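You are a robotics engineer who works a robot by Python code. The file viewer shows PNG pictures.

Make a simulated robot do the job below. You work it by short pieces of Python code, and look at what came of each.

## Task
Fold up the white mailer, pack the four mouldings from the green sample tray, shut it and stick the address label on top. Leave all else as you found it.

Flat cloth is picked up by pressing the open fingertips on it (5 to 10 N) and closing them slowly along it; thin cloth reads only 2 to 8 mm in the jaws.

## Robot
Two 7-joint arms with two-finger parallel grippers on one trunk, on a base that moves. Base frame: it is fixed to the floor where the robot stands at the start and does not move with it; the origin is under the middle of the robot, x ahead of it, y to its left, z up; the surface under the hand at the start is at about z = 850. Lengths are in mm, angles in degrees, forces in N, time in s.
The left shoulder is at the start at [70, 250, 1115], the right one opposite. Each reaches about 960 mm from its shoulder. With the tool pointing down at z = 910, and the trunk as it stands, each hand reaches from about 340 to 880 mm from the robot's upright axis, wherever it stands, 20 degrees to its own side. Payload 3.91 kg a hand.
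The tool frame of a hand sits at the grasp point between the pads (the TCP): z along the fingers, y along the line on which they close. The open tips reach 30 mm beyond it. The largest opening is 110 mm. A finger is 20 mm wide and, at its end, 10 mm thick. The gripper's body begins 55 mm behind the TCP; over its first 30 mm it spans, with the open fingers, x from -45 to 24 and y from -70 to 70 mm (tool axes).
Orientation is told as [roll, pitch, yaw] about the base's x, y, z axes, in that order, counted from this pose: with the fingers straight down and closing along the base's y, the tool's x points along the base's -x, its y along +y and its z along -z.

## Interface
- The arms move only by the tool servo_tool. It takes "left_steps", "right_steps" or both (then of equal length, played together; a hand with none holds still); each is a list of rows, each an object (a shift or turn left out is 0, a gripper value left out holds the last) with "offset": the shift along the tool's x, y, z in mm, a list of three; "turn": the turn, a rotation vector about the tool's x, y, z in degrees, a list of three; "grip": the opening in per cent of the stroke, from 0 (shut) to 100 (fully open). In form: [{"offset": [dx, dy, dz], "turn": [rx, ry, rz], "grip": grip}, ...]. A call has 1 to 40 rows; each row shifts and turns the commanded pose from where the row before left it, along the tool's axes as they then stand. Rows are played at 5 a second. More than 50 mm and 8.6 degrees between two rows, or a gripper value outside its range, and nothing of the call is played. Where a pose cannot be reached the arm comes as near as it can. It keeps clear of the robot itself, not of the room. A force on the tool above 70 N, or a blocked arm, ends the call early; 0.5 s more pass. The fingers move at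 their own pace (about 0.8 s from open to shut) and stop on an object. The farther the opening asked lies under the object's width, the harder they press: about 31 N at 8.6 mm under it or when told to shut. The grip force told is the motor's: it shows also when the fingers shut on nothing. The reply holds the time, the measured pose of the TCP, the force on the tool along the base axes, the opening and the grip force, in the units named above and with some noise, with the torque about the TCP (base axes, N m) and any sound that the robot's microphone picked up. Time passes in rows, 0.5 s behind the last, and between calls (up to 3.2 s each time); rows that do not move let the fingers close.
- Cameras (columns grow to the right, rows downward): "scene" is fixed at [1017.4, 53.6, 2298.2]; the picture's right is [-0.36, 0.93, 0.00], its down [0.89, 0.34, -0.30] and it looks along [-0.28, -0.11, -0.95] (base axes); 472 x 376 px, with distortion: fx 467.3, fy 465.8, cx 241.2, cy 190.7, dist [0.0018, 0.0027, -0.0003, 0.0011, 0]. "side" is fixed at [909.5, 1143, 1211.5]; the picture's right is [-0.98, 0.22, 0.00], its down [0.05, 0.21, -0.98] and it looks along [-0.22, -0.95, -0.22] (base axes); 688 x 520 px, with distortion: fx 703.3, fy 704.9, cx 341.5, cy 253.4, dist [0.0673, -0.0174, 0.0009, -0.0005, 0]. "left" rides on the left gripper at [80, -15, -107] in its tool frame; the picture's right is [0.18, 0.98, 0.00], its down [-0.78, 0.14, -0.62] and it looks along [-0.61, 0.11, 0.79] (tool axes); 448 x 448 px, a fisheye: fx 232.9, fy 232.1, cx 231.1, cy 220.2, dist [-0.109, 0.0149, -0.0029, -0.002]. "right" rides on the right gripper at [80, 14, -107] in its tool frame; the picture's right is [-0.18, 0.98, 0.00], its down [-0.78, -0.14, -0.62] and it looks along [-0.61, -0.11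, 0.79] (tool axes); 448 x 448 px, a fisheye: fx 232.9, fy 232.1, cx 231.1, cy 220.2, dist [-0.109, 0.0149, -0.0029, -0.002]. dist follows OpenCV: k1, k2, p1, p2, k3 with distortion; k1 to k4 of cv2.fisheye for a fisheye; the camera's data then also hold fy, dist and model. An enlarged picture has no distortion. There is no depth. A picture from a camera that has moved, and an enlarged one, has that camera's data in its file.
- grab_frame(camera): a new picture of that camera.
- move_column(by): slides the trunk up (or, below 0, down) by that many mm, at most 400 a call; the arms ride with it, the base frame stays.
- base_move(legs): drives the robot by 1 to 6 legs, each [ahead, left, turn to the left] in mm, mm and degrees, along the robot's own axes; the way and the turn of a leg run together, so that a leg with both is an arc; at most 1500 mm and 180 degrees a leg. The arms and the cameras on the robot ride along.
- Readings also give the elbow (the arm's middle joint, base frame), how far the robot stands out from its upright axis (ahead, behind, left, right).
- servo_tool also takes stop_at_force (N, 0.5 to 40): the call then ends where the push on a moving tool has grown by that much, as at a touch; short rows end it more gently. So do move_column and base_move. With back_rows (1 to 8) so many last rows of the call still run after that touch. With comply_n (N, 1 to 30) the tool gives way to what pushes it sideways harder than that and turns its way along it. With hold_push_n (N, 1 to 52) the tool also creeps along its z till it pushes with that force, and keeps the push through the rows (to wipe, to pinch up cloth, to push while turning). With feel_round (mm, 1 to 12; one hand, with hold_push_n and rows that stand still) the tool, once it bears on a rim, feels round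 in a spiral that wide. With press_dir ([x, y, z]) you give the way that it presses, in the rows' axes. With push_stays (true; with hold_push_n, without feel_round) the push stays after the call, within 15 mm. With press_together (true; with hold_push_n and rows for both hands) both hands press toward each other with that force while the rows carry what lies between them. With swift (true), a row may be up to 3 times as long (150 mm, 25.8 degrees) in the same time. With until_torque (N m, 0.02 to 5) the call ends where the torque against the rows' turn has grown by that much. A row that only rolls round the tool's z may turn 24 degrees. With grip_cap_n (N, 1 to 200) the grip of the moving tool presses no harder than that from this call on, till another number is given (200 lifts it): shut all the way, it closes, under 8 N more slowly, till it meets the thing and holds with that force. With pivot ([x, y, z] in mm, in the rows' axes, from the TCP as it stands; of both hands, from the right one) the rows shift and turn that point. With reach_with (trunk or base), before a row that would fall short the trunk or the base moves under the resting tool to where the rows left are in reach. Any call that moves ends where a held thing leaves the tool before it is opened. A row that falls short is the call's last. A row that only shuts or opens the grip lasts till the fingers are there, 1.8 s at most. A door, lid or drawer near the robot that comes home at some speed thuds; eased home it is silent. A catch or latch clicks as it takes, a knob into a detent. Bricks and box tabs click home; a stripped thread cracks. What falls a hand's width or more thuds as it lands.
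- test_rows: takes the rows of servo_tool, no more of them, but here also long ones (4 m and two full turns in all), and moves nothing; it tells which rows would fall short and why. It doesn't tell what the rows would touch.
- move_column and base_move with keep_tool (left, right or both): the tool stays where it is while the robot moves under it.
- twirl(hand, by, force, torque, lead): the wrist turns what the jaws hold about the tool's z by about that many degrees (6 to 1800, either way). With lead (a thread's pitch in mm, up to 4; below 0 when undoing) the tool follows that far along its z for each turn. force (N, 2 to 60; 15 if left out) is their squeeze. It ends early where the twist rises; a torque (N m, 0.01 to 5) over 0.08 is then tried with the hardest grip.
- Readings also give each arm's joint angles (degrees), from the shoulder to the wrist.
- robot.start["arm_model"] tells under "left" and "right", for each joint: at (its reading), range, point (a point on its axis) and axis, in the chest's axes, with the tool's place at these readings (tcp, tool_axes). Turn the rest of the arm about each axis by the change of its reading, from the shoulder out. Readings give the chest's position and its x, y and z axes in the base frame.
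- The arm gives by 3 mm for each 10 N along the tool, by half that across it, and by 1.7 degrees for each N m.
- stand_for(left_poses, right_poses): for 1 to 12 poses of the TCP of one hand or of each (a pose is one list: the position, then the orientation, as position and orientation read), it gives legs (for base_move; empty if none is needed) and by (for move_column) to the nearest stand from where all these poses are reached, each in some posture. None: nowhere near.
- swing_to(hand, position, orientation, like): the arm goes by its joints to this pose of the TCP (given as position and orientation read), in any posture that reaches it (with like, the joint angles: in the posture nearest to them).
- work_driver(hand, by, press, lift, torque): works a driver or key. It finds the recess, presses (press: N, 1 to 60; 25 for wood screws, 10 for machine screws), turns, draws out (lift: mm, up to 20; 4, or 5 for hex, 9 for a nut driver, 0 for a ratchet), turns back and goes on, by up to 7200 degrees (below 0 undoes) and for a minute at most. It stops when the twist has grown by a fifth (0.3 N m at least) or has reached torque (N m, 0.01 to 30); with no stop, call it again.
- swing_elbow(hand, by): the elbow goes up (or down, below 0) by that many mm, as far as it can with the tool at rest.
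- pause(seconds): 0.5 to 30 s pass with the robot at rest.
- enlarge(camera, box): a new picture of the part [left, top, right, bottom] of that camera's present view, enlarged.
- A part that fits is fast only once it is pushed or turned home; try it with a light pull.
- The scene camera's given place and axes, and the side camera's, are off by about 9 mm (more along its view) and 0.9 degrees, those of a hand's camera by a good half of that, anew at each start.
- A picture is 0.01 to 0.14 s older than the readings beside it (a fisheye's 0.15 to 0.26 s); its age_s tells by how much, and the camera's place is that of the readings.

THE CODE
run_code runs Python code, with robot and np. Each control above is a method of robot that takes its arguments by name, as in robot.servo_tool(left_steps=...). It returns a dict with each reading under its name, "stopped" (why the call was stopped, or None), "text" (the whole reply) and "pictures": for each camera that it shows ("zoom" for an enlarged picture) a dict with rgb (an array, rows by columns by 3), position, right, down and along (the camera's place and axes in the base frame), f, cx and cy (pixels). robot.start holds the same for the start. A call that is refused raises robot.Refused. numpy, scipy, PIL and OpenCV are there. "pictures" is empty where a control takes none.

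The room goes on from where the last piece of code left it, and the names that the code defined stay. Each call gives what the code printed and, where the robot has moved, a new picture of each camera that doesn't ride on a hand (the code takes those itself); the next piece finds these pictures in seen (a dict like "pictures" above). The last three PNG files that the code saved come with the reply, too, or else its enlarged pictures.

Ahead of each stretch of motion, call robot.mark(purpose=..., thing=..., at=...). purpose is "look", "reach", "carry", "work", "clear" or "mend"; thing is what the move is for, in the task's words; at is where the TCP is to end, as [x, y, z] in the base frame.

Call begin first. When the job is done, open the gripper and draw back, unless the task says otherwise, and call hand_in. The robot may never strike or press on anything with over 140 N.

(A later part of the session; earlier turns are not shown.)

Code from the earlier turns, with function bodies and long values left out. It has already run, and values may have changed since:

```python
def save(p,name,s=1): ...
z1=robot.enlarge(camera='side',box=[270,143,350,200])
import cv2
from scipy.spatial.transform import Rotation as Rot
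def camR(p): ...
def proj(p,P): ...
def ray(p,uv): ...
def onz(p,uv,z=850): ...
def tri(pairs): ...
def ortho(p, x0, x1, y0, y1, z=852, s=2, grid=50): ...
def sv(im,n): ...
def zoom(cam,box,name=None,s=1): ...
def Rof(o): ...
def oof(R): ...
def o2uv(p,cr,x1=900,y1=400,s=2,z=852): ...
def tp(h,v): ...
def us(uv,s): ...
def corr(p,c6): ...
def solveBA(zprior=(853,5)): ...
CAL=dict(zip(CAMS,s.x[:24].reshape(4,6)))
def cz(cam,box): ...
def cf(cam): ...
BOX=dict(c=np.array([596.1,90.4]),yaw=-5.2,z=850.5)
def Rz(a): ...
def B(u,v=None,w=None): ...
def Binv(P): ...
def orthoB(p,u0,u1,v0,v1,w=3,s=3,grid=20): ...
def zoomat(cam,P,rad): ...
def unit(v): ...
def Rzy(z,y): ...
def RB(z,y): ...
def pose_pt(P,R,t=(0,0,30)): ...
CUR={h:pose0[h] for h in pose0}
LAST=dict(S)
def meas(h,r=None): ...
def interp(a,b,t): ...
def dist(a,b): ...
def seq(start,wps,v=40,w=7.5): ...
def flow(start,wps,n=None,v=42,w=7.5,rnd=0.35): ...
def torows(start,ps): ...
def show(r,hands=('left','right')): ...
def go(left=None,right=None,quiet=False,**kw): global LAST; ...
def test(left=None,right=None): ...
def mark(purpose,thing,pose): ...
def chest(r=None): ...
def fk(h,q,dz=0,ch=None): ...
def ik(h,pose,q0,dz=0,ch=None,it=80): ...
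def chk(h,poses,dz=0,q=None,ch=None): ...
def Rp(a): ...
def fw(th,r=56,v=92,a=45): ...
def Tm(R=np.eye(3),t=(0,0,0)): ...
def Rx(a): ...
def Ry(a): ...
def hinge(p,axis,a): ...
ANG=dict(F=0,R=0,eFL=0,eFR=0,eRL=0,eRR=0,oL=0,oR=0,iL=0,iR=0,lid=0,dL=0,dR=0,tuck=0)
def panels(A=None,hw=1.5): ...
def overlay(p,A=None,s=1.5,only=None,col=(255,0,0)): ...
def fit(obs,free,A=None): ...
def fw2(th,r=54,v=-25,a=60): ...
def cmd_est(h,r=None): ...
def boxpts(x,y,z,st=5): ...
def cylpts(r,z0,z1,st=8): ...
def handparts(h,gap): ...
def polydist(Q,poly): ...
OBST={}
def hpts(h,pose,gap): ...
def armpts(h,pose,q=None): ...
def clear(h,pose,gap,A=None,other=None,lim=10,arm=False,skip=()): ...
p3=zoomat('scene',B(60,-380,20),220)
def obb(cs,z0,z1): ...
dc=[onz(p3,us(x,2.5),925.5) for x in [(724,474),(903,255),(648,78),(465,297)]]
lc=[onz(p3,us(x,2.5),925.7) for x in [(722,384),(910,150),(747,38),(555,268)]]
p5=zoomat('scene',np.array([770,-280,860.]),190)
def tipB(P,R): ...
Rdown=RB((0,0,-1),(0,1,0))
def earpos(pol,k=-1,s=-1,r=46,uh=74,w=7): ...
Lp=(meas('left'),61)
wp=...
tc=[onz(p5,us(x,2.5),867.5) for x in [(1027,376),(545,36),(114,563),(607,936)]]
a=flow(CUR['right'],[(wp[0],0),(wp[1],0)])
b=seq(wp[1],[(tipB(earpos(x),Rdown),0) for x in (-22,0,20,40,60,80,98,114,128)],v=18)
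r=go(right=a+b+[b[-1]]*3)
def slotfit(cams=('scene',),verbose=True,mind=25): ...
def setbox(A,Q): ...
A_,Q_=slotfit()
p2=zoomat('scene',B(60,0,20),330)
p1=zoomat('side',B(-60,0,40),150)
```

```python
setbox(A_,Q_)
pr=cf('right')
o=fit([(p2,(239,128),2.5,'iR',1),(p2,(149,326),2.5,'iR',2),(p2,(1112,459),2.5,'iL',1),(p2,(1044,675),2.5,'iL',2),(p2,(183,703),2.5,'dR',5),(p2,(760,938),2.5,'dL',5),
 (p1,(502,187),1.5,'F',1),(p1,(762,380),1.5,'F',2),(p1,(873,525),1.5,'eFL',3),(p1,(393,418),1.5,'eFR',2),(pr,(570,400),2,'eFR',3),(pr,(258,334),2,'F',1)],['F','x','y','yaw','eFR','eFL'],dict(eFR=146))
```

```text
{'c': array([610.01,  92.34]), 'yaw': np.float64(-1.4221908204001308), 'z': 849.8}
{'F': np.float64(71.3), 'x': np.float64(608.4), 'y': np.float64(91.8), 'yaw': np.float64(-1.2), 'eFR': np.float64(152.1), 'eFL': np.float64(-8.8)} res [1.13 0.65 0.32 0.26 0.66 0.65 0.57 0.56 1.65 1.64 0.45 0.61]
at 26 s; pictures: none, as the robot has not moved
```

```python
BOX.update(c=np.array([608.7,91.9]),yaw=-1.25); ANG.update(F=71,eFL=-9)
CUR['right']=meas('right'); Rr=CUR['right'][1]
t0=Binv(CUR['right'][0]+Rr[:,2]*30); print(t0)
ps=seq(CUR['right'],[(tipB(t0+[-8,3,-1],Rr),0)],v=4)
mark('work','fold the front right ear in',ps[-1][0])
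r=go(right=ps+[ps[-1]]*3); print(r['right_mean force'],r['left_contact_force'],CUR['right'][0]-meas('right')[0])
p1=zoomat('side',B(-60,0,40),150); sv(overlay(p1,dict(eFR=165)),'a.png')
pr=cf('right'); sv(overlay(pr,dict(eFR=165),2,only=('F','eFR','base')),'c.png')
```

```text
[-44.   -82.59   9.9 ]
t 27.0 stopped: None
right tcp [553.4  13.4 887.7] ori [0.0, -0.4, -3.8] tipB [-53.37 -79.7    7.9 ] F [2.3, 0.8, -1.0] T [0.0, -0.06, -0.03] gap 0.0 gf 21.6
   j [97.3, 15.5, -104.0, 95.8, -84.6, 77.4, -97.4] elbow [458.6, -336.2, 1156.5]
  >> right joints allow a turn about the tool's z of: [290.0, -70.0]
[1.76, 0.24, -0.97] [3.1, 2.3, 17.6] [1.37 0.07 1.  ]
at 27 s; pictures: scene, side, a.png, c.png
```

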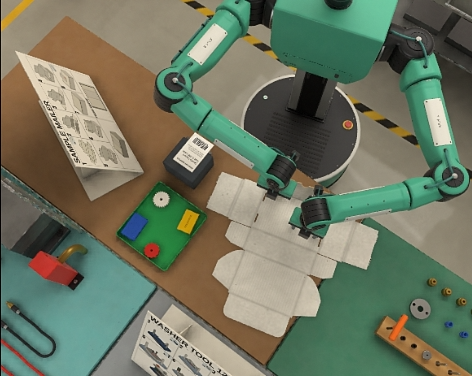

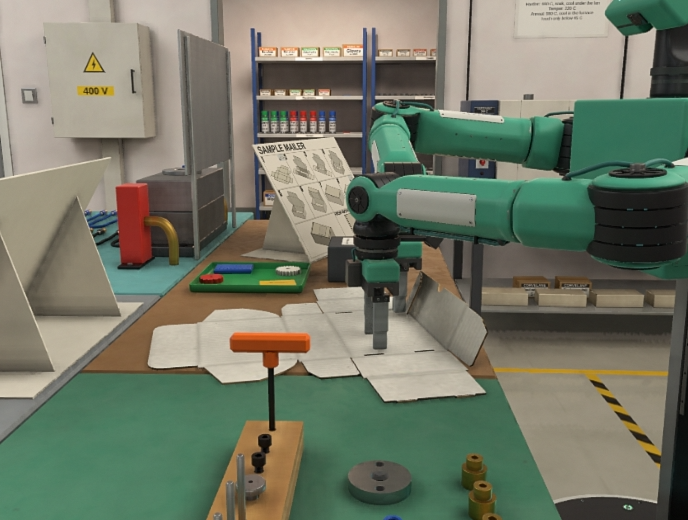

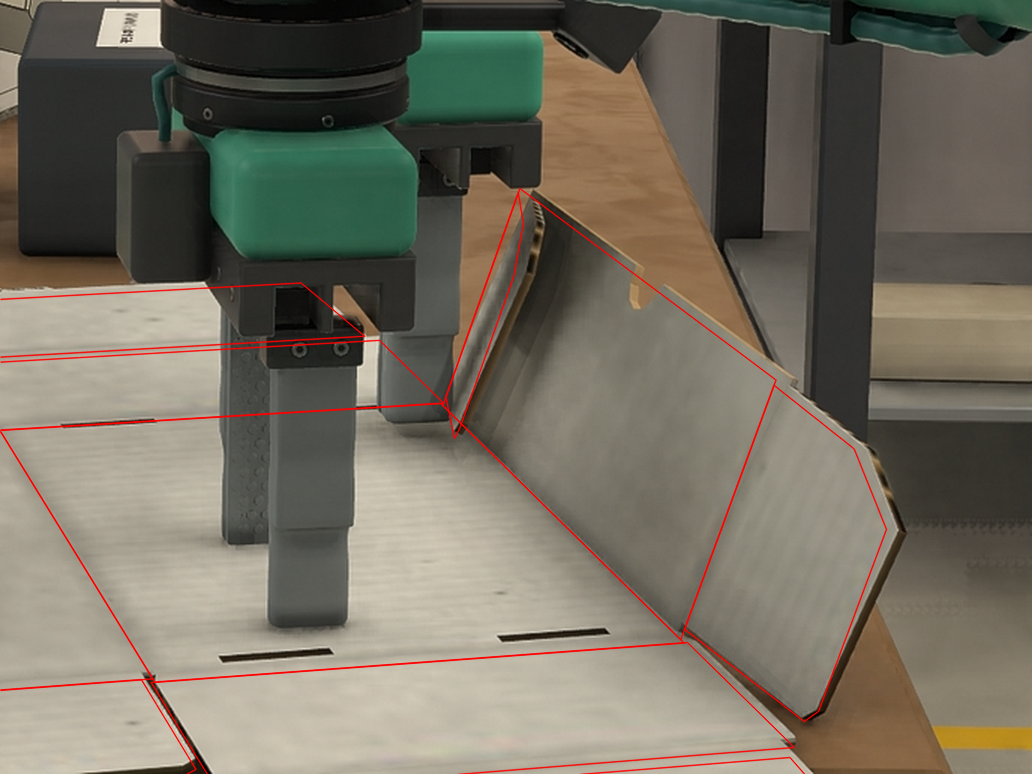

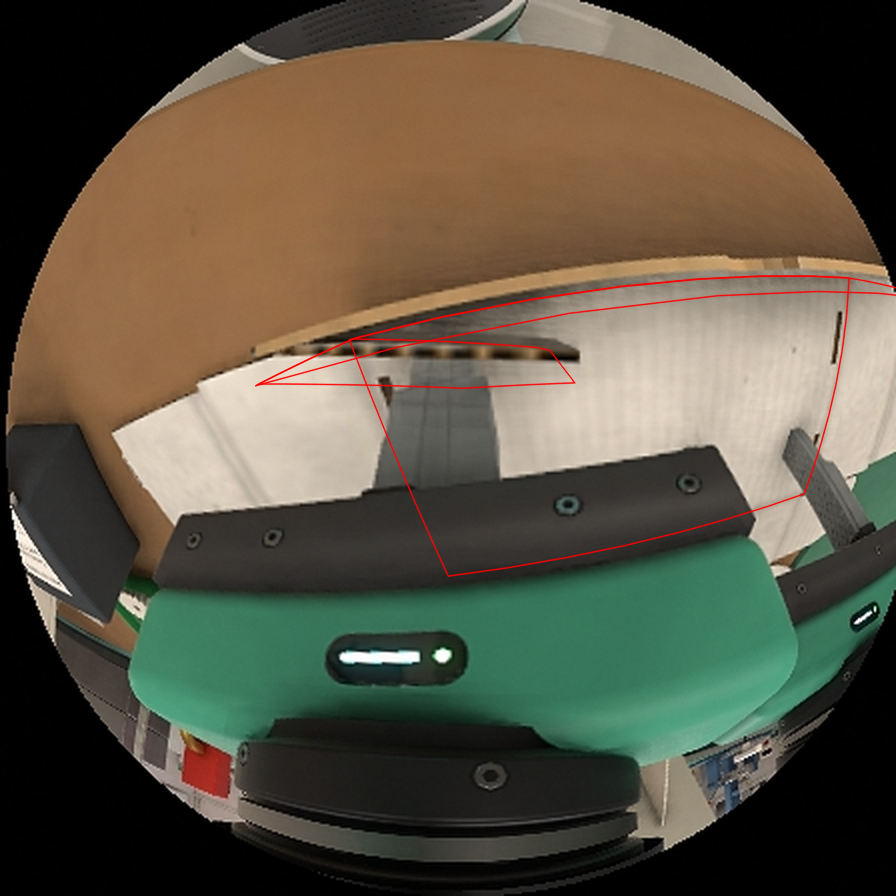

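```python
Rdown=RB((0,0,-1),(0,1,0))
w=[(tipB(earpos(a,r=rr,w=ww),Rdown),0) for a,rr,ww in ((125,44,10),(100,46,14),(75,48,20),(50,54,28))]
ps=seq(CUR['right'],w,v=22)
mark('clear','front right ear',ps[-1][0])
r=go(right=ps); print(r['left_contact_force'],CUR['right'][0]-meas('right')[0])
p1=zoomat('side',B(-60,0,40),150); sv(overlay(p1,dict(eFR=85,F=75)),'a.png')
pr=cf('right'); sv(overlay(pr,dict(eFR=85,F=75),2,only=('F','eFR','base')),'c.png')
pl=cf('left'); sv(overlay(pl,dict(eFR=85,F=75),2,only=('F','eFR','base')),'b.png')
```

```text
t 28.5 stopped: None
right tcp [571.7 -52.6 907.3] ori [-0.2, 0.1, -1.3] tipB [ -33.89 -145.38   27.5 ] F [0.8, -0.2, 0.6] T [-0.02, -0.04, -0.01] gap 0.0 gf 21.2
   j [98.7, 23.8, -103.8, 97.9, -83.5, 79.0, -106.3] elbow [438.6, -393.6, 1169.3]
  >> right joints allow a turn about the tool's z of: [300.0, -60.0]
[2.1, 1.8, 18.3] [1.21 0.04 0.5 ]
at 28 s; pictures: scene, side, a.png, c.png, b.png
```

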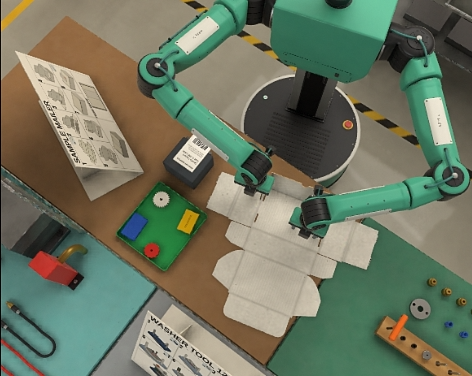

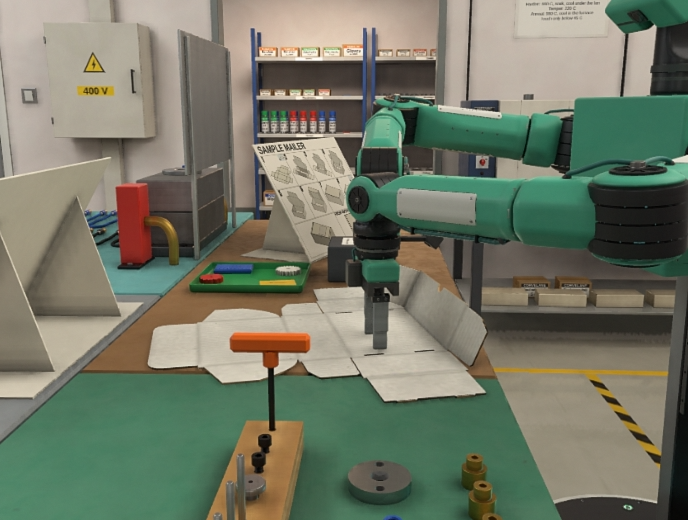

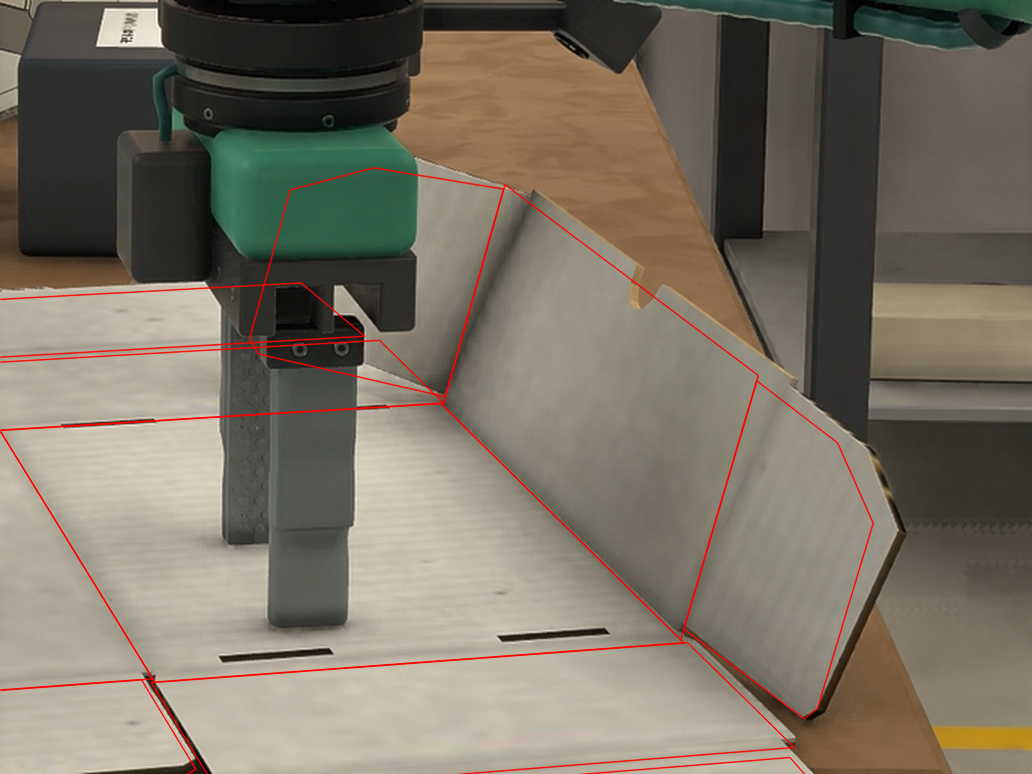

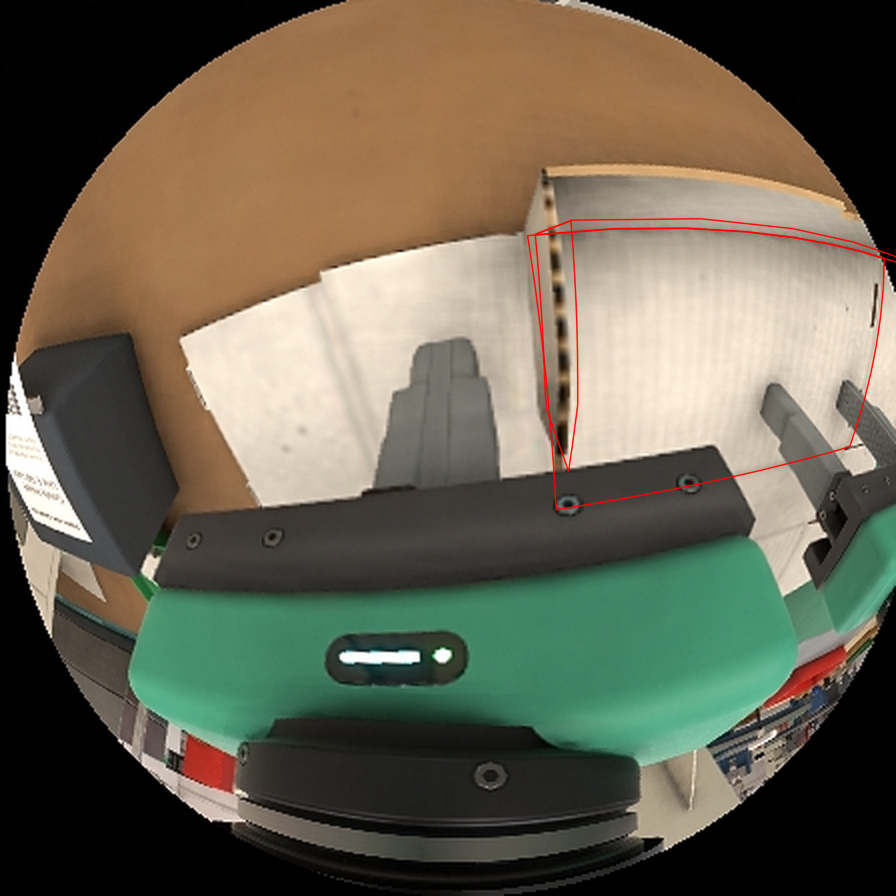

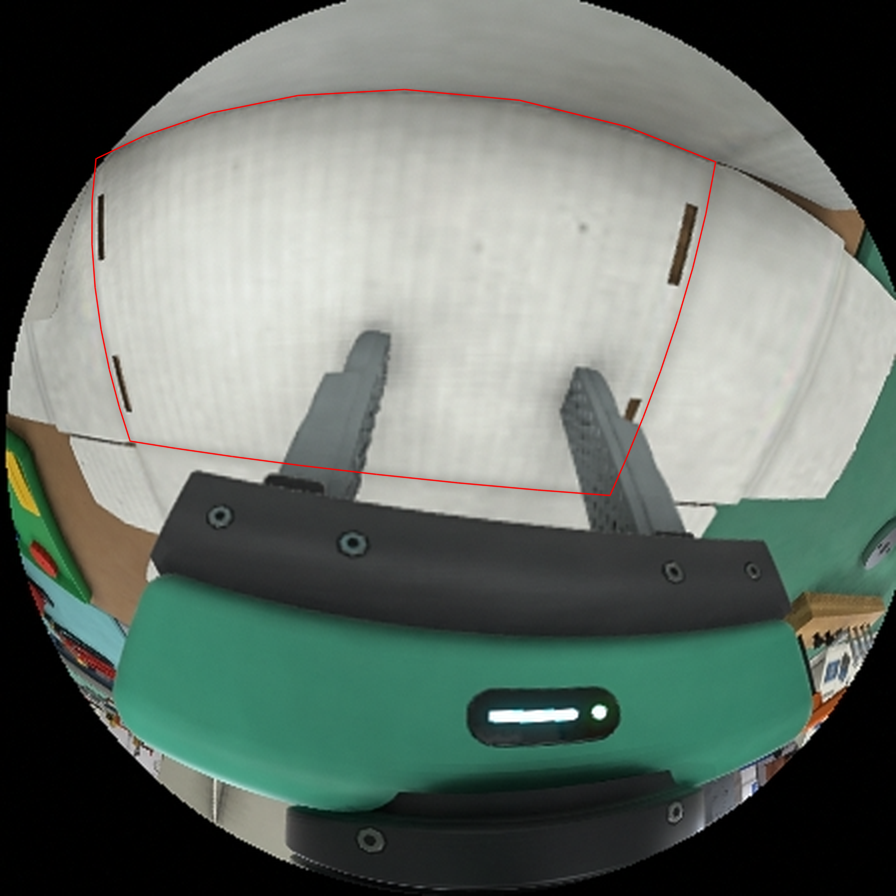

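```python
ANG.update(F=66,eFR=84)
def Rax(axis,a): return Rot.from_rotvec(np.radians(a)*unit(axis)).as_matrix()
def Rside(tilt,yaw=0,tw=0,roll=0,s=-1):
    """right side (s=-1): camera side x toward the box, y along +u; tilt = wrist away from the box"""
    R0=Rzy((0,0,-1),(-s,0,0))
    return Rz(BOX['yaw'])@Rz(yaw)@Rax((1,0,0),-s*tilt)@R0@Rax((1,0,0),tw)@Rax((0,0,1),roll)
TIP=np.array([[x,y,30.] for x in(-10,10) for y in(-9,9)])
def onplane(Pb,nb,R,pts=TIP):
    n=Rz(BOX['yaw'])@nb; k=np.argmax(pts@R.T@n); t=np.array([0,0,30.])
    # tip centre at Pb sideways, the foremost corner on the plane
    off=(R@(pts[k]-t))@n
    return pose_pt(B(Pb)-n*off,R)
def rw(th,rho,v,R):
    t=np.radians(th); d=np.array([np.cos(t),0,np.sin(t)]); n=np.array([-np.sin(t),0,np.cos(t)])
    return onplane(np.array([71.5,v,1.5])+rho*d-1.5*n,n,R)
RL=Rp(22); Lhold=pose_pt(B(-18,62,3),RL,(10,0,30))
print(clear('left',Lhold,66))
ch=(chest()[0]+[75,0,0],chest()[1])
plan=[(16,95,-97,62,0,0),(30,92,-97,68,10,0),(45,90,-97,70,20,0),(60,88,-97,68,28,0),(80,85,-95,62,36,0),(100,80,-92,56,40,0),(120,70,-88,48,42,0),(143,62,-85,45,45,0)]
P_=[]
for th,rho,v,tilt,yaw,roll in plan:
    ps_=rw(th,rho,v,Rside(tilt,yaw,0,roll)); P_.append(ps_)
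    print(th,np.round(Binv(ps_[0]+30*ps_[1][:,2])),clear('right',ps_,0,dict(R=th,lid=min(0,106-th)),(Lhold,66),lim=12))
st=tipB((232,-180,1),Rside(0))
chk('right',[tipB((100,-170,40),Rside(0,45)),st,tipB((232,-175,20),Rside(0,0,25)),tipB((232,-160,15),Rside(55))]+P_,ch=ch)
chk('left',[Lhold],ch=ch)
print(Rside(0)[:,0],Rside(60)[:,2],Rside(0,0,25)[:,2],Rside(0,0,25)[:,1])
```

```text
f+~base 0; f+~oL 7; f+~table 3; f-~base 0; f-~table 3
16 [166. -97.  16.] f+~lid -1; f+~dR -1; f+~table 7; f-~R 11; f-~lid -1; f-~eRR 11; f-~dR -1; f-~table 7; body~dR 7
30 [158. -97.  35.] f+~lid 2; f+~dR -1; f-~R 10; f-~lid -1; f-~dR -1; body~dR -1
45 [146. -97.  55.] f+~lid 6; f+~dR 2; f-~R 10; f-~lid -1; f-~dR -1; body~dR -1
60 [128. -97.  70.] f+~lid 7; f+~dR 9; f-~R 9; f-~lid -1; f-~dR 0; body~dR -0
80 [ 99. -95.  83.] f+~lid 7; f+~dR 12; f-~R 7; f-~lid -1; f-~eRR 10; f-~dR 2; body~dR 5
100 [ 68. -92.  82.] f+~R 10; f+~lid 7; f-~R 3; f-~lid -1; f-~eRR 8; f-~dR 3
120 [ 43. -88.  66.] f+~R 6; f+~lid 5; f-~R -0; f-~lid -1; f-~eRR 8; f-~dR 6
143 [ 27. -85.  45.] f+~R 4; f+~lid 10; f-~R -0; f-~lid 3; f-~eRR 11
[  97.   24. -101.   87.  -83.   82.  -72.] err 0 0 margin 33 elbowB [ -83. -489.  308.] wristB [ 100. -170.  260.]
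[ 90.  12. -98.  51. -85.  83. -49.] err 0 0 margin 32 elbowB [ -60. -405.  262.] wristB [ 232. -180.  221.]
[ 87. -11. -98.   2. -76. 111. -75.] err 32 1 margin 0 elbowB [ -70. -250.  248.] wristB [ 294. -181.  233.]
[  89.  -23.  -83.    2.  -61.  115. -172.] err 257 106 margin 0 elbowB [-100. -168.  261.] wristB [240. -23. 252.]
[  87.  -23.  -85.    2.  -62.  115. -172.] err 167 104 margin 0 elbowB [-101. -168.  247.] wristB [239. -23. 226.]
[  89.  -23.  -83.    2.  -59.  115. -172.] err 186 96 margin 0 elbowB [-100. -168.  265.] wristB [240. -23. 261.]
[  89.  -23.  -83.    2.  -56.  115. -172.] err 184 87 margin 0 elbowB [-100. -168.  264.] wristB [240. -23. 258.]
[  86.  -23.  -86.    2.  -56.  115. -172.] err 161 79 margin 0 elbowB [-101. -168.  244.] wristB [239. -23. 219.]
[  76.  -23.  -95.    2.  -65.  115. -172.] err 176 70 margin 0 elbowB [-112. -169.  178.] wristB [219. -23.  94.]
[ -66.  -23. -147.    2. -120.   64. -172.] err 1344 132 margin 0 elbowB [-800. -192.  134.] wristB [-1113.   -58.   -11.]
[   7.  -23.  -82.    2.  -56.  115. -172.] err 722 81 margin 0 elbowB [-413. -176.  -90.] wristB [-375.  -37. -432.]
[ -66.  -23. -134.    2. -108.   40. -172.] err 1341 101 margin 0 elbowB [-797. -189.  132.] wristB [-1112.   -56.   -12.]
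[  90.   44. -100.  125. -118.   79.  -96.] err 0 0 margin 19 elbowB [-173.  420.  263.] wristB [-91.  62. 211.]
[0.02 1.   0.  ] [ 0.02  0.87 -0.5 ] [-0.42  0.01 -0.91] [ 0.91 -0.02 -0.42]
at 28 s; pictures: none, as the robot has not moved
```

```python
def minflap(h,pose,gap,A,key='dR',rng=range(70,-40,-4),parts=None):
    H=hpts(h,pose,gap); Q=Binv(np.vstack([H[k] for k in (parts or H)])); last=None
    for a in rng:
        if polydist(Q,panels({**A,key:a})[key]).min()<-0.3: return last
        last=a
    return last
plan=[(16,100,-116,64,0,0),(30,95,-114,68,12,0),(45,92,-112,70,24,0),(60,90,-108,68,32,0),(80,86,-100,62,38,0),(100,80,-93,56,41,0),(120,70,-88,48,43,0),(143,62,-85,45,45,0)]
P_=[]
for th,rho,v,tilt,yaw,roll in plan:
    ps_=rw(th,rho,v,Rside(tilt,yaw,0,roll)); P_.append(ps_); A=dict(R=th,lid=min(0,106-th))
    print(th,np.round(Binv(ps_[0]+30*ps_[1][:,2])),'flap',minflap('right',ps_,0,A),clear('right',ps_,0,A,(Lhold,66),lim=12,skip=('dR',)))
for dx in (75,95):
  ch=(chest()[0]+[dx,0,0],chest()[1]); print(dx)
  chk('right',[tipB((100,-170,40),Rside(0,45)),st,tipB((232,-175,20),Rside(0,0,-25)),tipB((225,-160,15),Rside(55,0,-20))]+P_,ch=ch)
```

```text
16 [ 171. -116.   17.] flap 22 f+~lid 8; f+~table 8; f-~lid 8; f-~table 8; body~tray 19
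30 [ 161. -114.   37.] flap 18 f+~lid 8; f-~lid 8
45 [ 147. -112.   56.] flap 6 f+~lid 8; f-~lid 8
60 [ 129. -108.   72.] flap 6 f+~lid 7; f-~R 12; f-~lid 5
80 [  99. -100.   84.] flap None f+~lid 7; f-~R 8; f-~lid -1; f-~eRR 9
100 [ 68. -93.  82.] flap -38 f+~R 10; f+~lid 7; f-~R 3; f-~lid -1; f-~eRR 7
120 [ 43. -88.  66.] flap -14 f+~R 6; f+~lid 5; f-~R -0; f-~lid -1; f-~eRR 8
143 [ 27. -85.  45.] flap -22 f+~R 4; f+~lid 10; f-~R -0; f-~lid 3; f-~eRR 11
75
[  97.   24. -101.   87.  -83.   82.  -72.] err 0 0 margin 33 elbowB [ -83. -489.  308.] wristB [ 100. -170.  260.]
[ 90.  12. -98.  51. -85.  83. -49.] err 0 0 margin 32 elbowB [ -60. -405.  262.] wristB [ 232. -180.  221.]
[  91.   22.  -99.   78. -110.   69.  -27.] err 0 0 margin 45 elbowB [ -75. -473.  270.] wristB [ 139. -175.  219.]
[ 68.  36. -74.  79. -75.  39. -54.] err 0 0 margin 59 elbowB [-139. -562.  145.] wristB [ 150. -329.  133.]
[ 63.  30. -67.  72. -57.  57. -70.] err 0 0 margin 53 elbowB [-131. -528.  115.] wristB [ 171. -314.  113.]
[ 66.  26. -67.  63. -48.  70. -81.] err 0 0 margin 45 elbowB [-115. -503.  124.] wristB [ 203. -313.  119.]
[ 72.  22. -73.  54. -39.  82. -90.] err 0 0 margin 33 elbowB [ -94. -477.  154.] wristB [ 231. -301.  131.]
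[ 77.  21. -82.  53. -33.  87. -94.] err 0 0 margin 28 elbowB [ -82. -467.  187.] wristB [ 237. -281.  155.]
[ 82.  22. -88.  60. -34.  87. -93.] err 0 0 margin 28 elbowB [ -79. -472.  216.] wristB [ 219. -253.  187.]
[ 84.  24. -90.  69. -38.  83. -90.] err 0 0 margin 32 elbowB [ -81. -485.  230.] wristB [ 187. -231.  205.]
[ 85.  25. -91.  76. -45.  80. -86.] err 0 0 margin 35 elbowB [ -83. -491.  237.] wristB [ 154. -208.  213.]
[ 84.  25. -91.  80. -50.  79. -85.] err 0 0 margin 36 elbowB [ -84. -491.  229.] wristB [ 137. -195.  201.]
95
[  97.   26. -101.   91.  -84.   82.  -69.] err 0 0 margin 33 elbowB [ -67. -497.  310.] wristB [ 100. -170.  260.]
[ 90.  15. -99.  58. -85.  83. -45.] err 0 0 margin 32 elbowB [ -43. -424.  266.] wristB [ 232. -180.  221.]
[  91.   23.  -99.   83. -111.   70.  -24.] err 0 0 margin 45 elbowB [ -59. -484.  272.] wristB [ 139. -175.  219.]
[ 68.  38. -75.  83. -77.  37. -51.] err 0 0 margin 61 elbowB [-127. -575.  148.] wristB [ 150. -329.  133.]
[ 63.  32. -68.  77. -57.  54. -68.] err 0 0 margin 55 elbowB [-120. -543.  114.] wristB [ 171. -314.  113.]
[ 64.  29. -66.  69. -49.  68. -79.] err 0 0 margin 47 elbowB [-105. -519.  119.] wristB [ 203. -313.  119.]
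[ 70.  25. -72.  61. -40.  80. -87.] err 0 0 margin 35 elbowB [ -84. -495.  145.] wristB [ 231. -301.  131.]
[ 76.  24. -80.  60. -35.  84. -91.] err 0 0 margin 31 elbowB [ -70. -486.  179.] wristB [ 237. -281.  155.]
[ 81.  24. -86.  66. -35.  84. -90.] err 0 0 margin 31 elbowB [ -66. -490.  210.] wristB [ 219. -253.  187.]
[ 83.  26. -88.  74. -39.  81. -88.] err 0 0 margin 34 elbowB [ -67. -499.  225.] wristB [ 187. -231.  205.]
[ 85.  27. -90.  81. -47.  78. -83.] err 0 0 margin 37 elbowB [ -68. -503.  233.] wristB [ 154. -208.  213.]
[ 83.  26. -90.  84. -51.  77. -82.] err 0 0 margin 38 elbowB [ -69. -502.  225.] wristB [ 137. -195.  201.]
at 28 s; pictures: none, as the robot has not moved
```

```python
c1=corr(z1['pictures']['zoom'],CAL['side'])
pb=cz('side',[245,130,395,270]); ps2=cz('scene',[5,40,165,210])
# same boxes as in the first pictures
for n,a,b in [('top near',(94,54),(168,276)),('top far',(394,27),(33,24)),('bottom near',(309,485),(316,292)),('bottom far',(571,377),(194,78))]:
    print(n,tri([(pb,a),(ps2,b)]))
```

```text
top near (array([ 744.4 , -504.48, 1114.61]), [np.float64(1.7577022859376004), np.float64(1.7577022859377447)])
top far (array([ 485.36, -832.17, 1112.55]), [np.float64(0.31929930238442933), np.float64(0.31929930238452003)])
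bottom near (array([ 630.16, -412.66,  855.13]), [np.float64(0.40792575776151513), np.float64(0.407925757761478)])
bottom far (array([ 368.29, -741.77,  853.17]), [np.float64(0.6144882174874503), np.float64(0.6144882174875506)])
at 28 s; pictures: 110_zoom.png, 111_zoom.png
```

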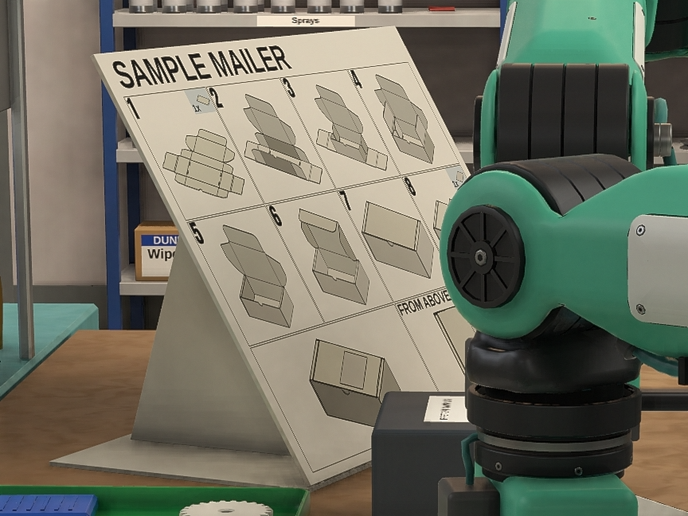

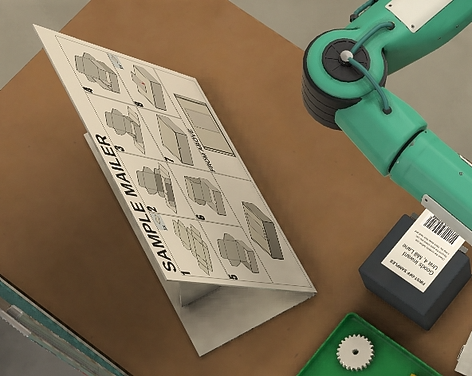

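```python
bq=np.array([[630.2,-412.7,855],[368.3,-741.8,853],[485.4,-832.2,1112.6],[744.4,-504.5,1114.6]])
e1=unit(bq[1]-bq[0]); e2=unit(bq[3]-bq[0]); e2=unit(e2-e1*(e1@e2)); Rb=np.column_stack([e1,e2,np.cross(e1,e2)])
OBST['board']=(bq.mean(0),Rb,np.array([212,152,4.]))
CUR['left']=cmd_est('left'); CUR['right']=meas('right')
Lhov=(Lhold[0]+[0,0,7],Lhold[1])
up=(CUR['left'][0]+[-3,0,20],CUR['left'][1])
Rmid=tipB((75,-185,45),Rside(0,40))
ll=flow(CUR['left'],[(up,60),((Lhold[0]+[6,0,18],Lhold[1]),60),(Lhov,60)],v=25)
rr=flow(CUR['right'],[(tipB((0,-165,40),Rside(0,75)),0),(Rmid,0)],n=max(len(ll),9))
for p_,g in rr[::2]: print(clear('right',p_,0,None,(Lhold,66)))
mark('reach','mailer floor (left) and lid flap (right)',Rmid)
r=go(left=ll,right=rr)
r=robot.move_column(by=100,keep_tool='both'); LAST=r; show(r)
r=robot.base_move(legs=[[90,0,0]],keep_tool='left'); LAST=r; show(r); print(r['robot x, y, heading'],r['chest position'])
p2=zoomat('scene',B(60,0,20),330); sv(overlay(p2,None,2.5),'b.png')
```

```text
t 31.3 stopped: None
left tcp [591.  155.1 888.8] ori [-0.1, -21.2, -1.7] tipB [-8.23 62.66 11.03] F [-0.2, -0.9, -0.9] T [0.01, 0.02, -0.01] gap 66.1 gf 0.1
   j [84.6, 41.8, -90.6, 113.2, -115.7, 80.5, -108.2] elbow [377.3, 504.0, 1086.8]
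right tcp [678.2 -94.3 922.3] ori [-0.1, 0.1, -50.9] tipB [  73.47 -184.63   42.5 ] F [0.1, 0.7, -1.4] T [-0.01, -0.01, 0.0] gap 0.0 gf 20.9
   j [99.5, 21.7, -105.1, 77.9, -78.7, 80.6, -74.8] elbow [443.5, -380.0, 1172.5]
  >> left joints allow a turn about the tool's z of: [70.0, -310.0]
  >> right joints allow a turn about the tool's z of: [260.0, -90.0]
t 33.5 stopped: None
left tcp [590.9 154.9 886.4] ori [-0.1, -21.2, -1.7] tipB [-8.32 62.46  8.63] F [-0.4, 0.9, 0.1] T [-0.04, 0.02, 0.01] gap 66.1 gf 0.1
   j [76.4, 40.3, -95.8, 109.2, -125.7, 72.8, -106.0] elbow [380.2, 493.3, 1138.8]
right tcp [678.4 -94.5 921.8] ori [-0.2, 0.2, -51.1] tipB [  73.6  -184.82   42.  ] F [0.9, 0.1, 0.0] T [-0.01, 0.02, -0.01] gap 0.0 gf 22.0
   j [91.9, 20.3, -108.7, 75.9, -83.6, 72.9, -74.7] elbow [452.8, -372.5, 1222.2]
t 35.8 stopped: None
left tcp [590.5 155.2 887.5] ori [-0.1, -21.2, -1.9] tipB [-8.73 62.71  9.73] F [-0.6, 0.0, 0.0] T [-0.02, 0.01, 0.0] gap 66.1 gf 0.0
   j [74.0, 44.4, -97.4, 124.3, -131.8, 78.3, -95.8] elbow [446.0, 520.8, 1128.1]
right tcp [769.2 -92.8 922.9] ori [-0.3, 0.2, -51.1] tipB [ 164.3  -181.18   43.1 ] F [-0.7, 0.0, -0.6] T [0.01, -0.01, -0.02] gap 0.0 gf 21.3
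   j [92.0, 20.4, -108.6, 75.9, -83.6, 73.0, -74.6] elbow [540.9, -372.0, 1222.9]
[89.9, 0.1, 0.0] [95.5, 0.4, 1214.9]
at 36 s; pictures: scene, side, b.png
```

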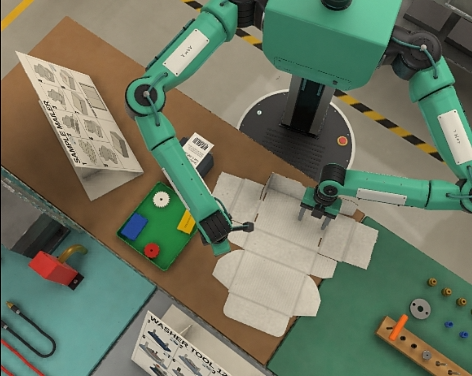

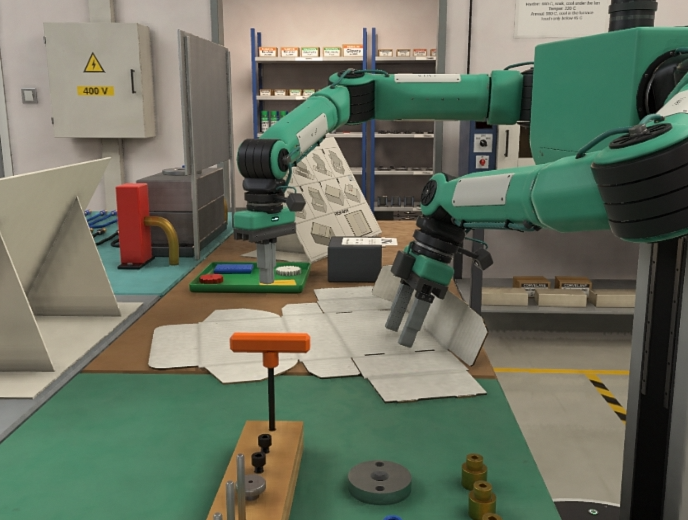

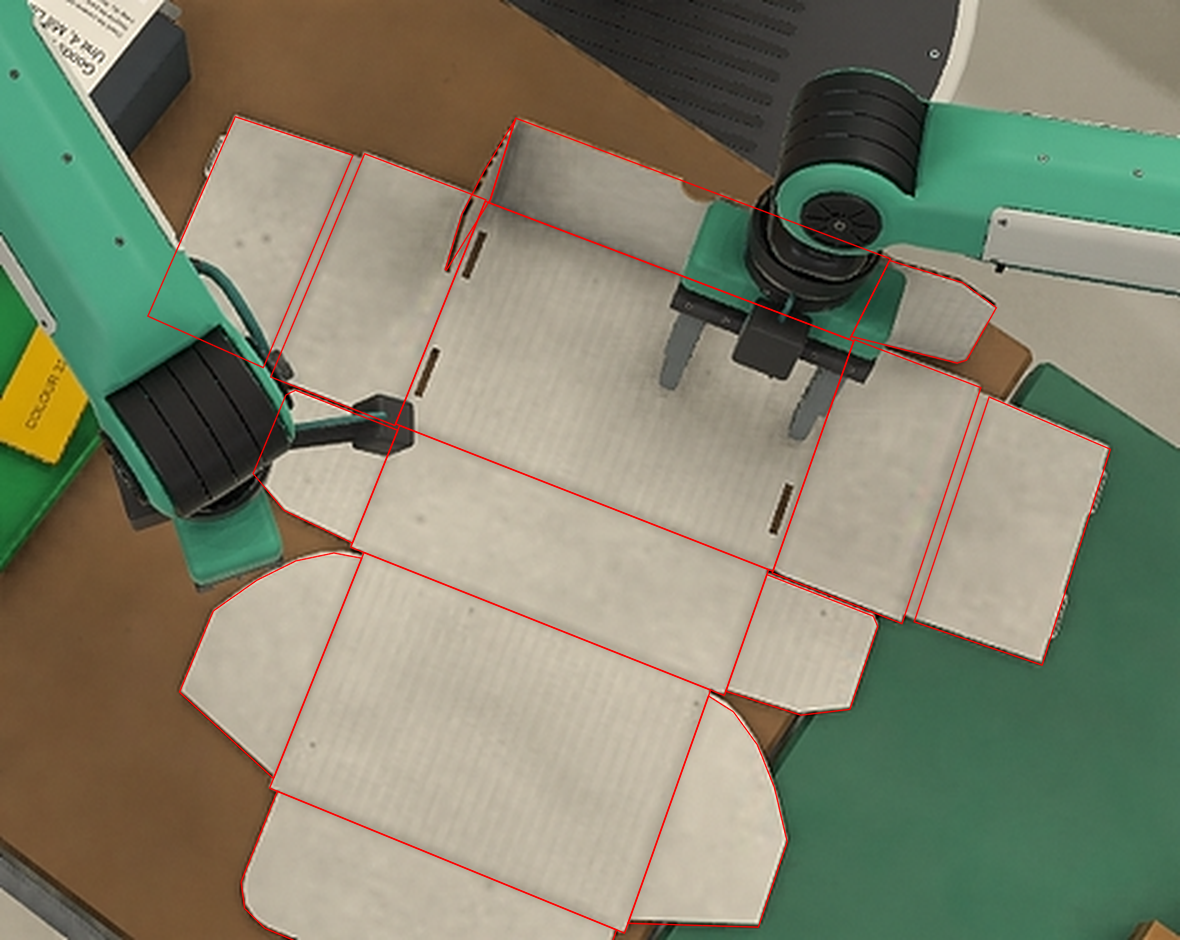

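```python
def press(h,F,n=4,d=(0,0,-1),stay=True):
    R=CUR[h][1]
    r=go(**{h:[(CUR[h],None)]*n},hold_push_n=F,push_stays=stay,press_dir=[round(float(x),4) for x in R.T@unit(d)])
    CUR[h]=cmd_est(h); return r
CUR['left']=meas('left'); CUR['right']=meas('right')
mark('work','hold down the mailer floor',Lhold)
press('left',26,n=5)
cA=(10,15,30)
s0=pose_pt(B(246,-173,6),Rside(0,3.5),cA)
mark('reach','edge of the lid flap',s0)
r=go(right=flow(CUR['right'],[(pose_pt(B(240,-176,28),Rside(0,9),cA),18),(s0,18)],v=25))
CUR['right']=meas('right')
s1=pose_pt(B(246,-172,-2),Rside(0,3.5),cA)
r=go(right=seq(CUR['right'],[(s1,18)],v=1.5),stop_at_force=2)
print(r['left_contact_force'])
save(zoomat('side',B(230,-168,10),50),'a.png',1.5)
save(cz('right',[150,110,300,260]),'b.png',2)
```

```text
t 37.0 stopped: None
left tcp [586.5 154.9 883.9] ori [-0.1, -21.7, -1.8] tipB [-12.48  62.34   6.23] F [-3.5, 3.3, 26.4] T [0.16, 0.06, 0.04] gap 66.2 gf 0.2
   j [73.4, 44.3, -97.7, 123.7, -132.8, 77.9, -95.8] elbow [447.2, 514.9, 1126.1]
  >> left joints allow a turn about the tool's z of: [100.0, -310.0]
t 39.1 stopped: None
right tcp [834.6 -97.5 886.4] ori [0.2, 0.0, -87.6] tipB [ 230.08 -184.42    6.6 ] F [-1.0, -0.4, 0.9] T [-0.01, 0.01, -0.04] gap 19.9 gf 0.0
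   j [86.7, 12.4, -108.5, 54.5, -81.5, 72.3, -50.9] elbow [554.1, -315.8, 1186.9]
  >> right joints allow a turn about the tool's z of: [230.0, -120.0]
t 41.0 stopped: stopped in row 6 (right hand): the force on the tool changed by as much as was asked; the commanded pose now lies on the row's line, as far along as the tool got
right tcp [836.2 -96.7 879.1] ori [0.2, -0.1, -87.6] tipB [ 231.67 -183.64   -0.7 ] F [-0.7, -0.2, 1.3] T [-0.03, 0.01, 0.04] gap 20.1 gf 0.3
   j [86.0, 11.8, -108.5, 53.3, -81.6, 72.1, -51.5] elbow [551.3, -311.3, 1178.8]
  >> right joints allow a turn about the tool's z of: [230.0, -120.0]
  >> stopped in row 6 (right hand): the force on the tool changed by as much as was asked; the commanded pose now lies on the row's line, as far along as the tool got
[-4.0, 2.7, 25.4]
at 41 s; pictures: scene, side, a.png, b.png
```

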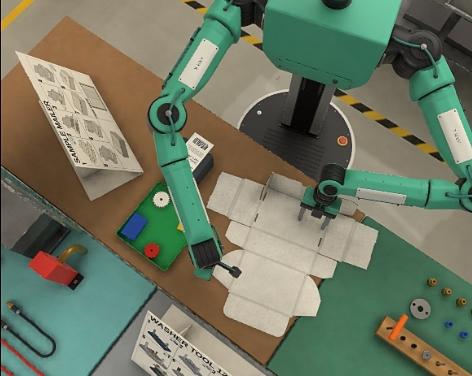

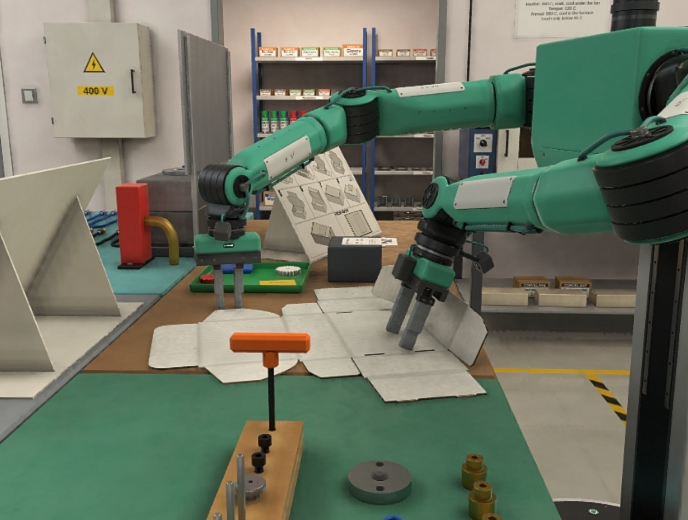

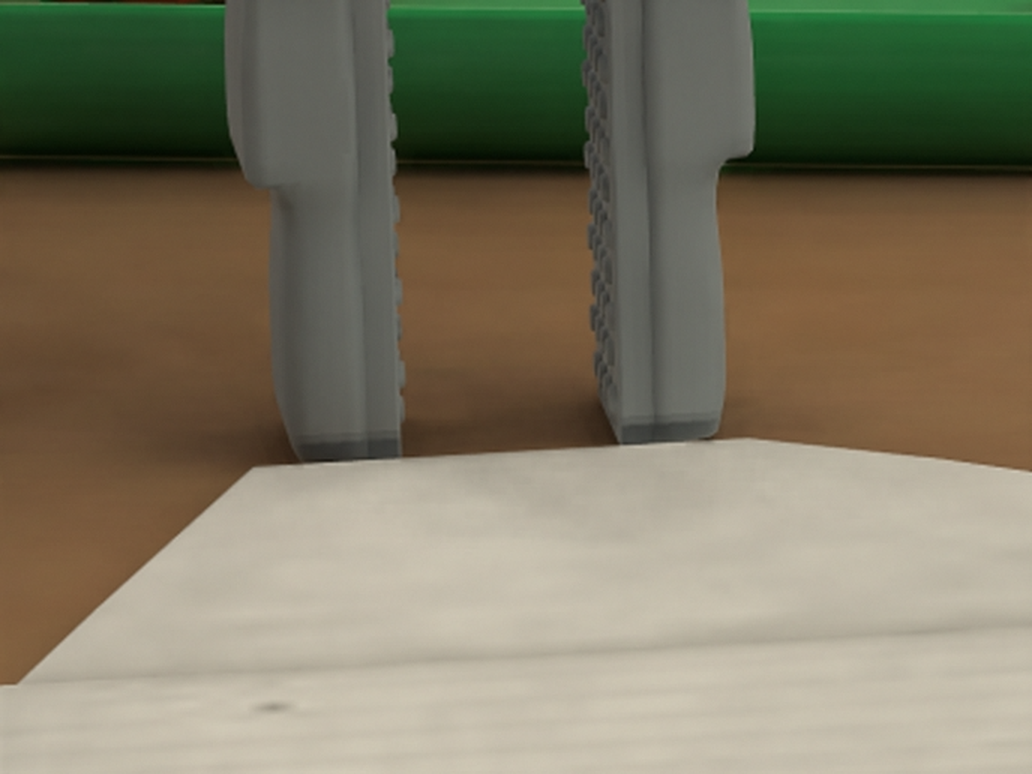

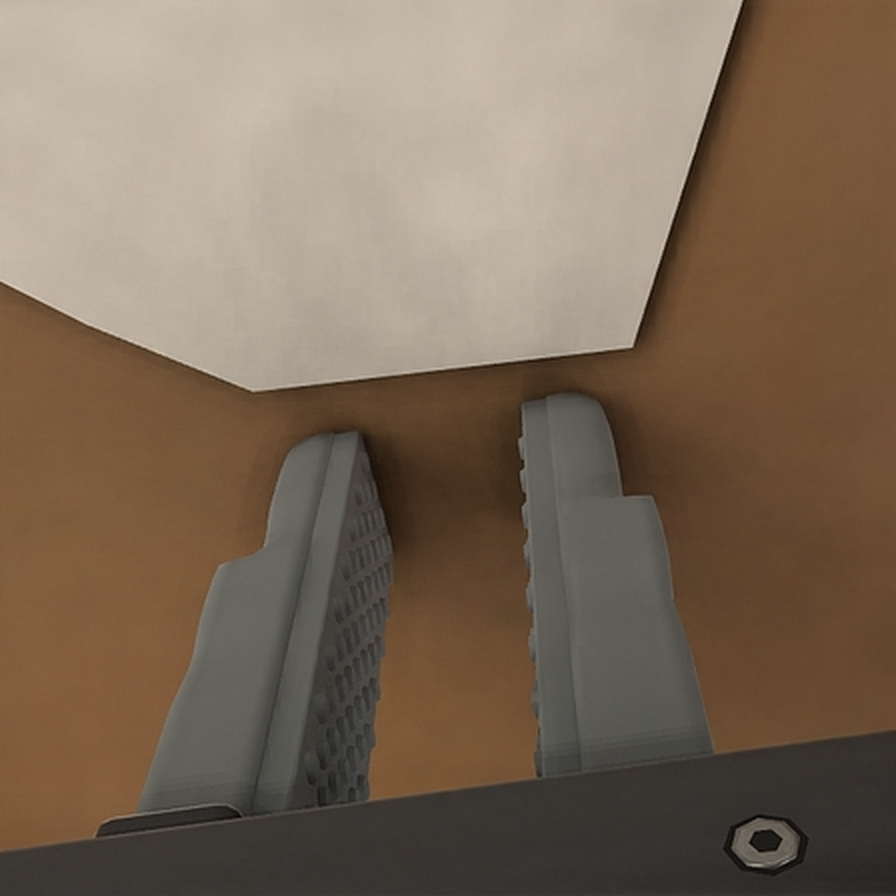

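```python
def shiftB(pose,d): return (pose[0]+Rz(BOX['yaw'])@np.array(d,float),pose[1])
def FB(h,r=None):
    r=r or LAST; return Rz(BOX['yaw']).T@np.array(r.get(h+'_mean force',r[h+'_contact_force']),float)
c0=meas('right'); CUR['right']=c0
mark('work','lift the lid by its flap edge',shiftB(c0,(0,7,0)))
r=go(right=seq(c0,[(shiftB(c0,(0,2,0.3)),18),(shiftB(c0,(0,9,0.3)),18)],v=1.2),stop_at_force=3.5)
print(FB('right'),FB('left'))
save(cz('right',[150,110,300,260]),'b.png',2)
```

```text
t 42.9 stopped: None
right tcp [836.2 -89.7 879.4] ori [0.3, -0.1, -87.7] tipB [ 231.57 -176.64   -0.4 ] F [-0.5, -2.2, 0.9] T [-0.08, 0.02, -0.01] gap 19.8 gf 0.0
   j [86.0, 10.9, -108.4, 52.7, -81.6, 72.2, -51.2] elbow [554.5, -305.6, 1182.1]
  >> right joints allow a turn about the tool's z of: [220.0, -120.0]
[-0.45 -2.21  0.9 ] [-3.77  3.02 25.  ]
at 43 s; pictures: scene, side, b.png
```

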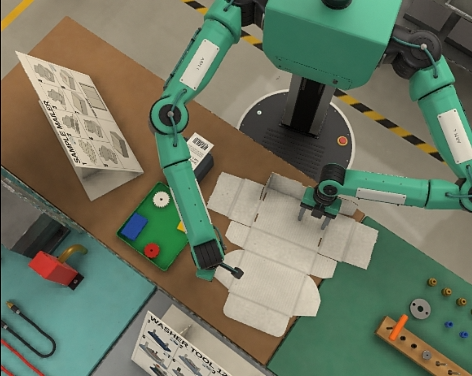

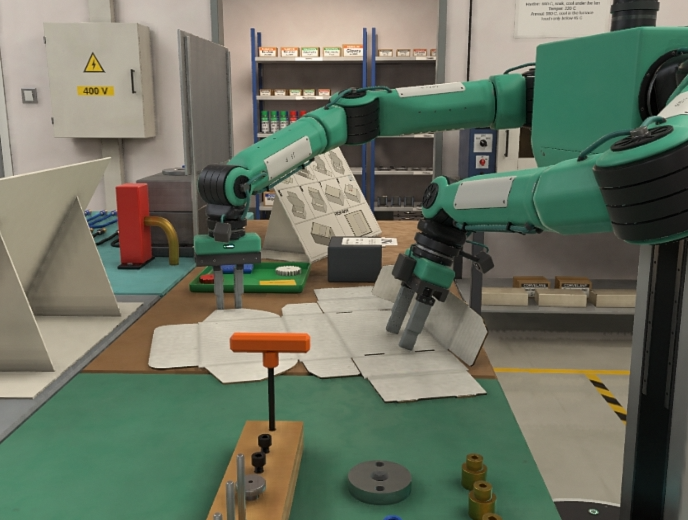

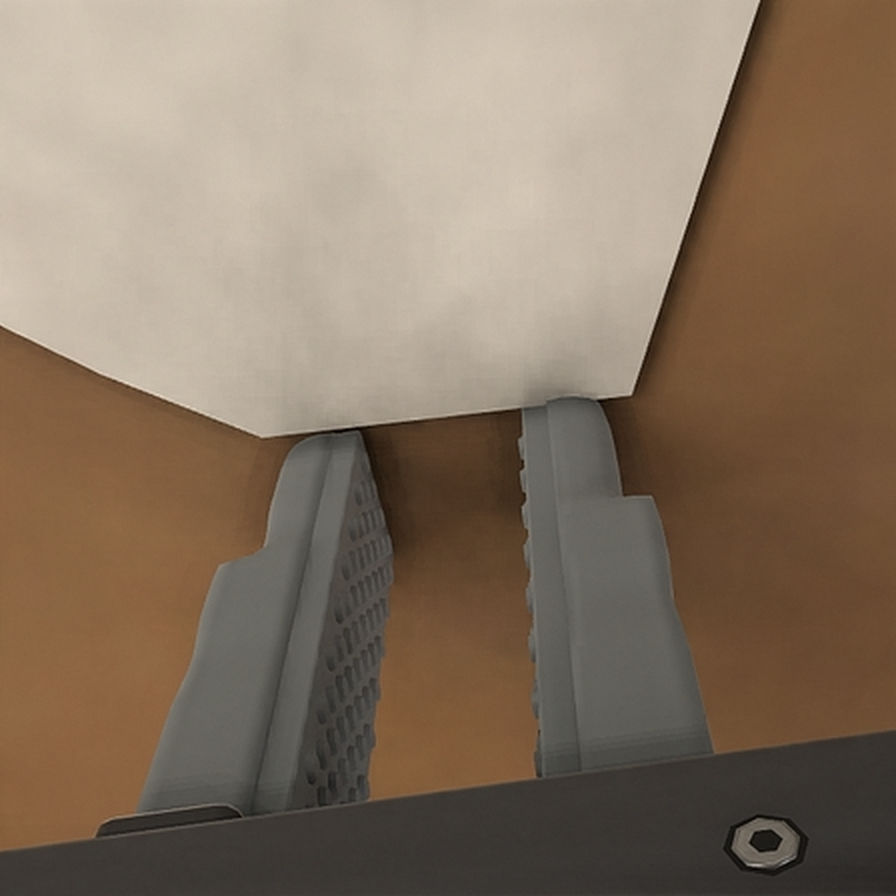

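```python
base0=CUR['right']; cE=np.array([10,15,28.]); E0=Binv(base0[0]+base0[1]@cE); print(E0)
def arc(h,L): return L-np.sqrt(L*L-h*h)
def lift1(h,tw,extra,yaw=3.5,tilt=0): return pose_pt(B(E0+[0,arc(h,65.5)+extra,h]),Rside(tilt,yaw,tw),cE)
ps=[(lift1(h,tw,ex),18) for h,tw,ex in [(0.5,0,1),(2.5,0,1.5),(5,-1,1.8),(8,-4,2),(11,-8,2),(14,-12,2),(17,-16,2),(20,-20,2)]]
r=go(right=ps+[ps[-1]]*2); print(FB('right'),FB('left'))
save(zoomat('side',B(230,-168,15),60),'a.png',1.5)
save(cz('right',[150,110,300,260]),'b.png',2)
```

```text
[ 245.99 -163.7     1.64]
t 45.5 stopped: None
right tcp [829.8 -83.8 893.2] ori [20.0, 0.1, -87.9] tipB [ 235.12 -170.19   15.21] F [0.5, 0.4, 0.7] T [-0.03, 0.03, -0.01] gap 19.8 gf 0.0
   j [90.9, 17.6, -114.0, 73.8, -101.1, 56.3, -28.6] elbow [545.8, -353.4, 1214.4]
  >> right joints allow a turn about the tool's z of: [210.0, -140.0]
[ 0.23  0.33 -0.1 ] [-1.49  3.62 25.59]
at 46 s; pictures: scene, side, a.png, b.png
```

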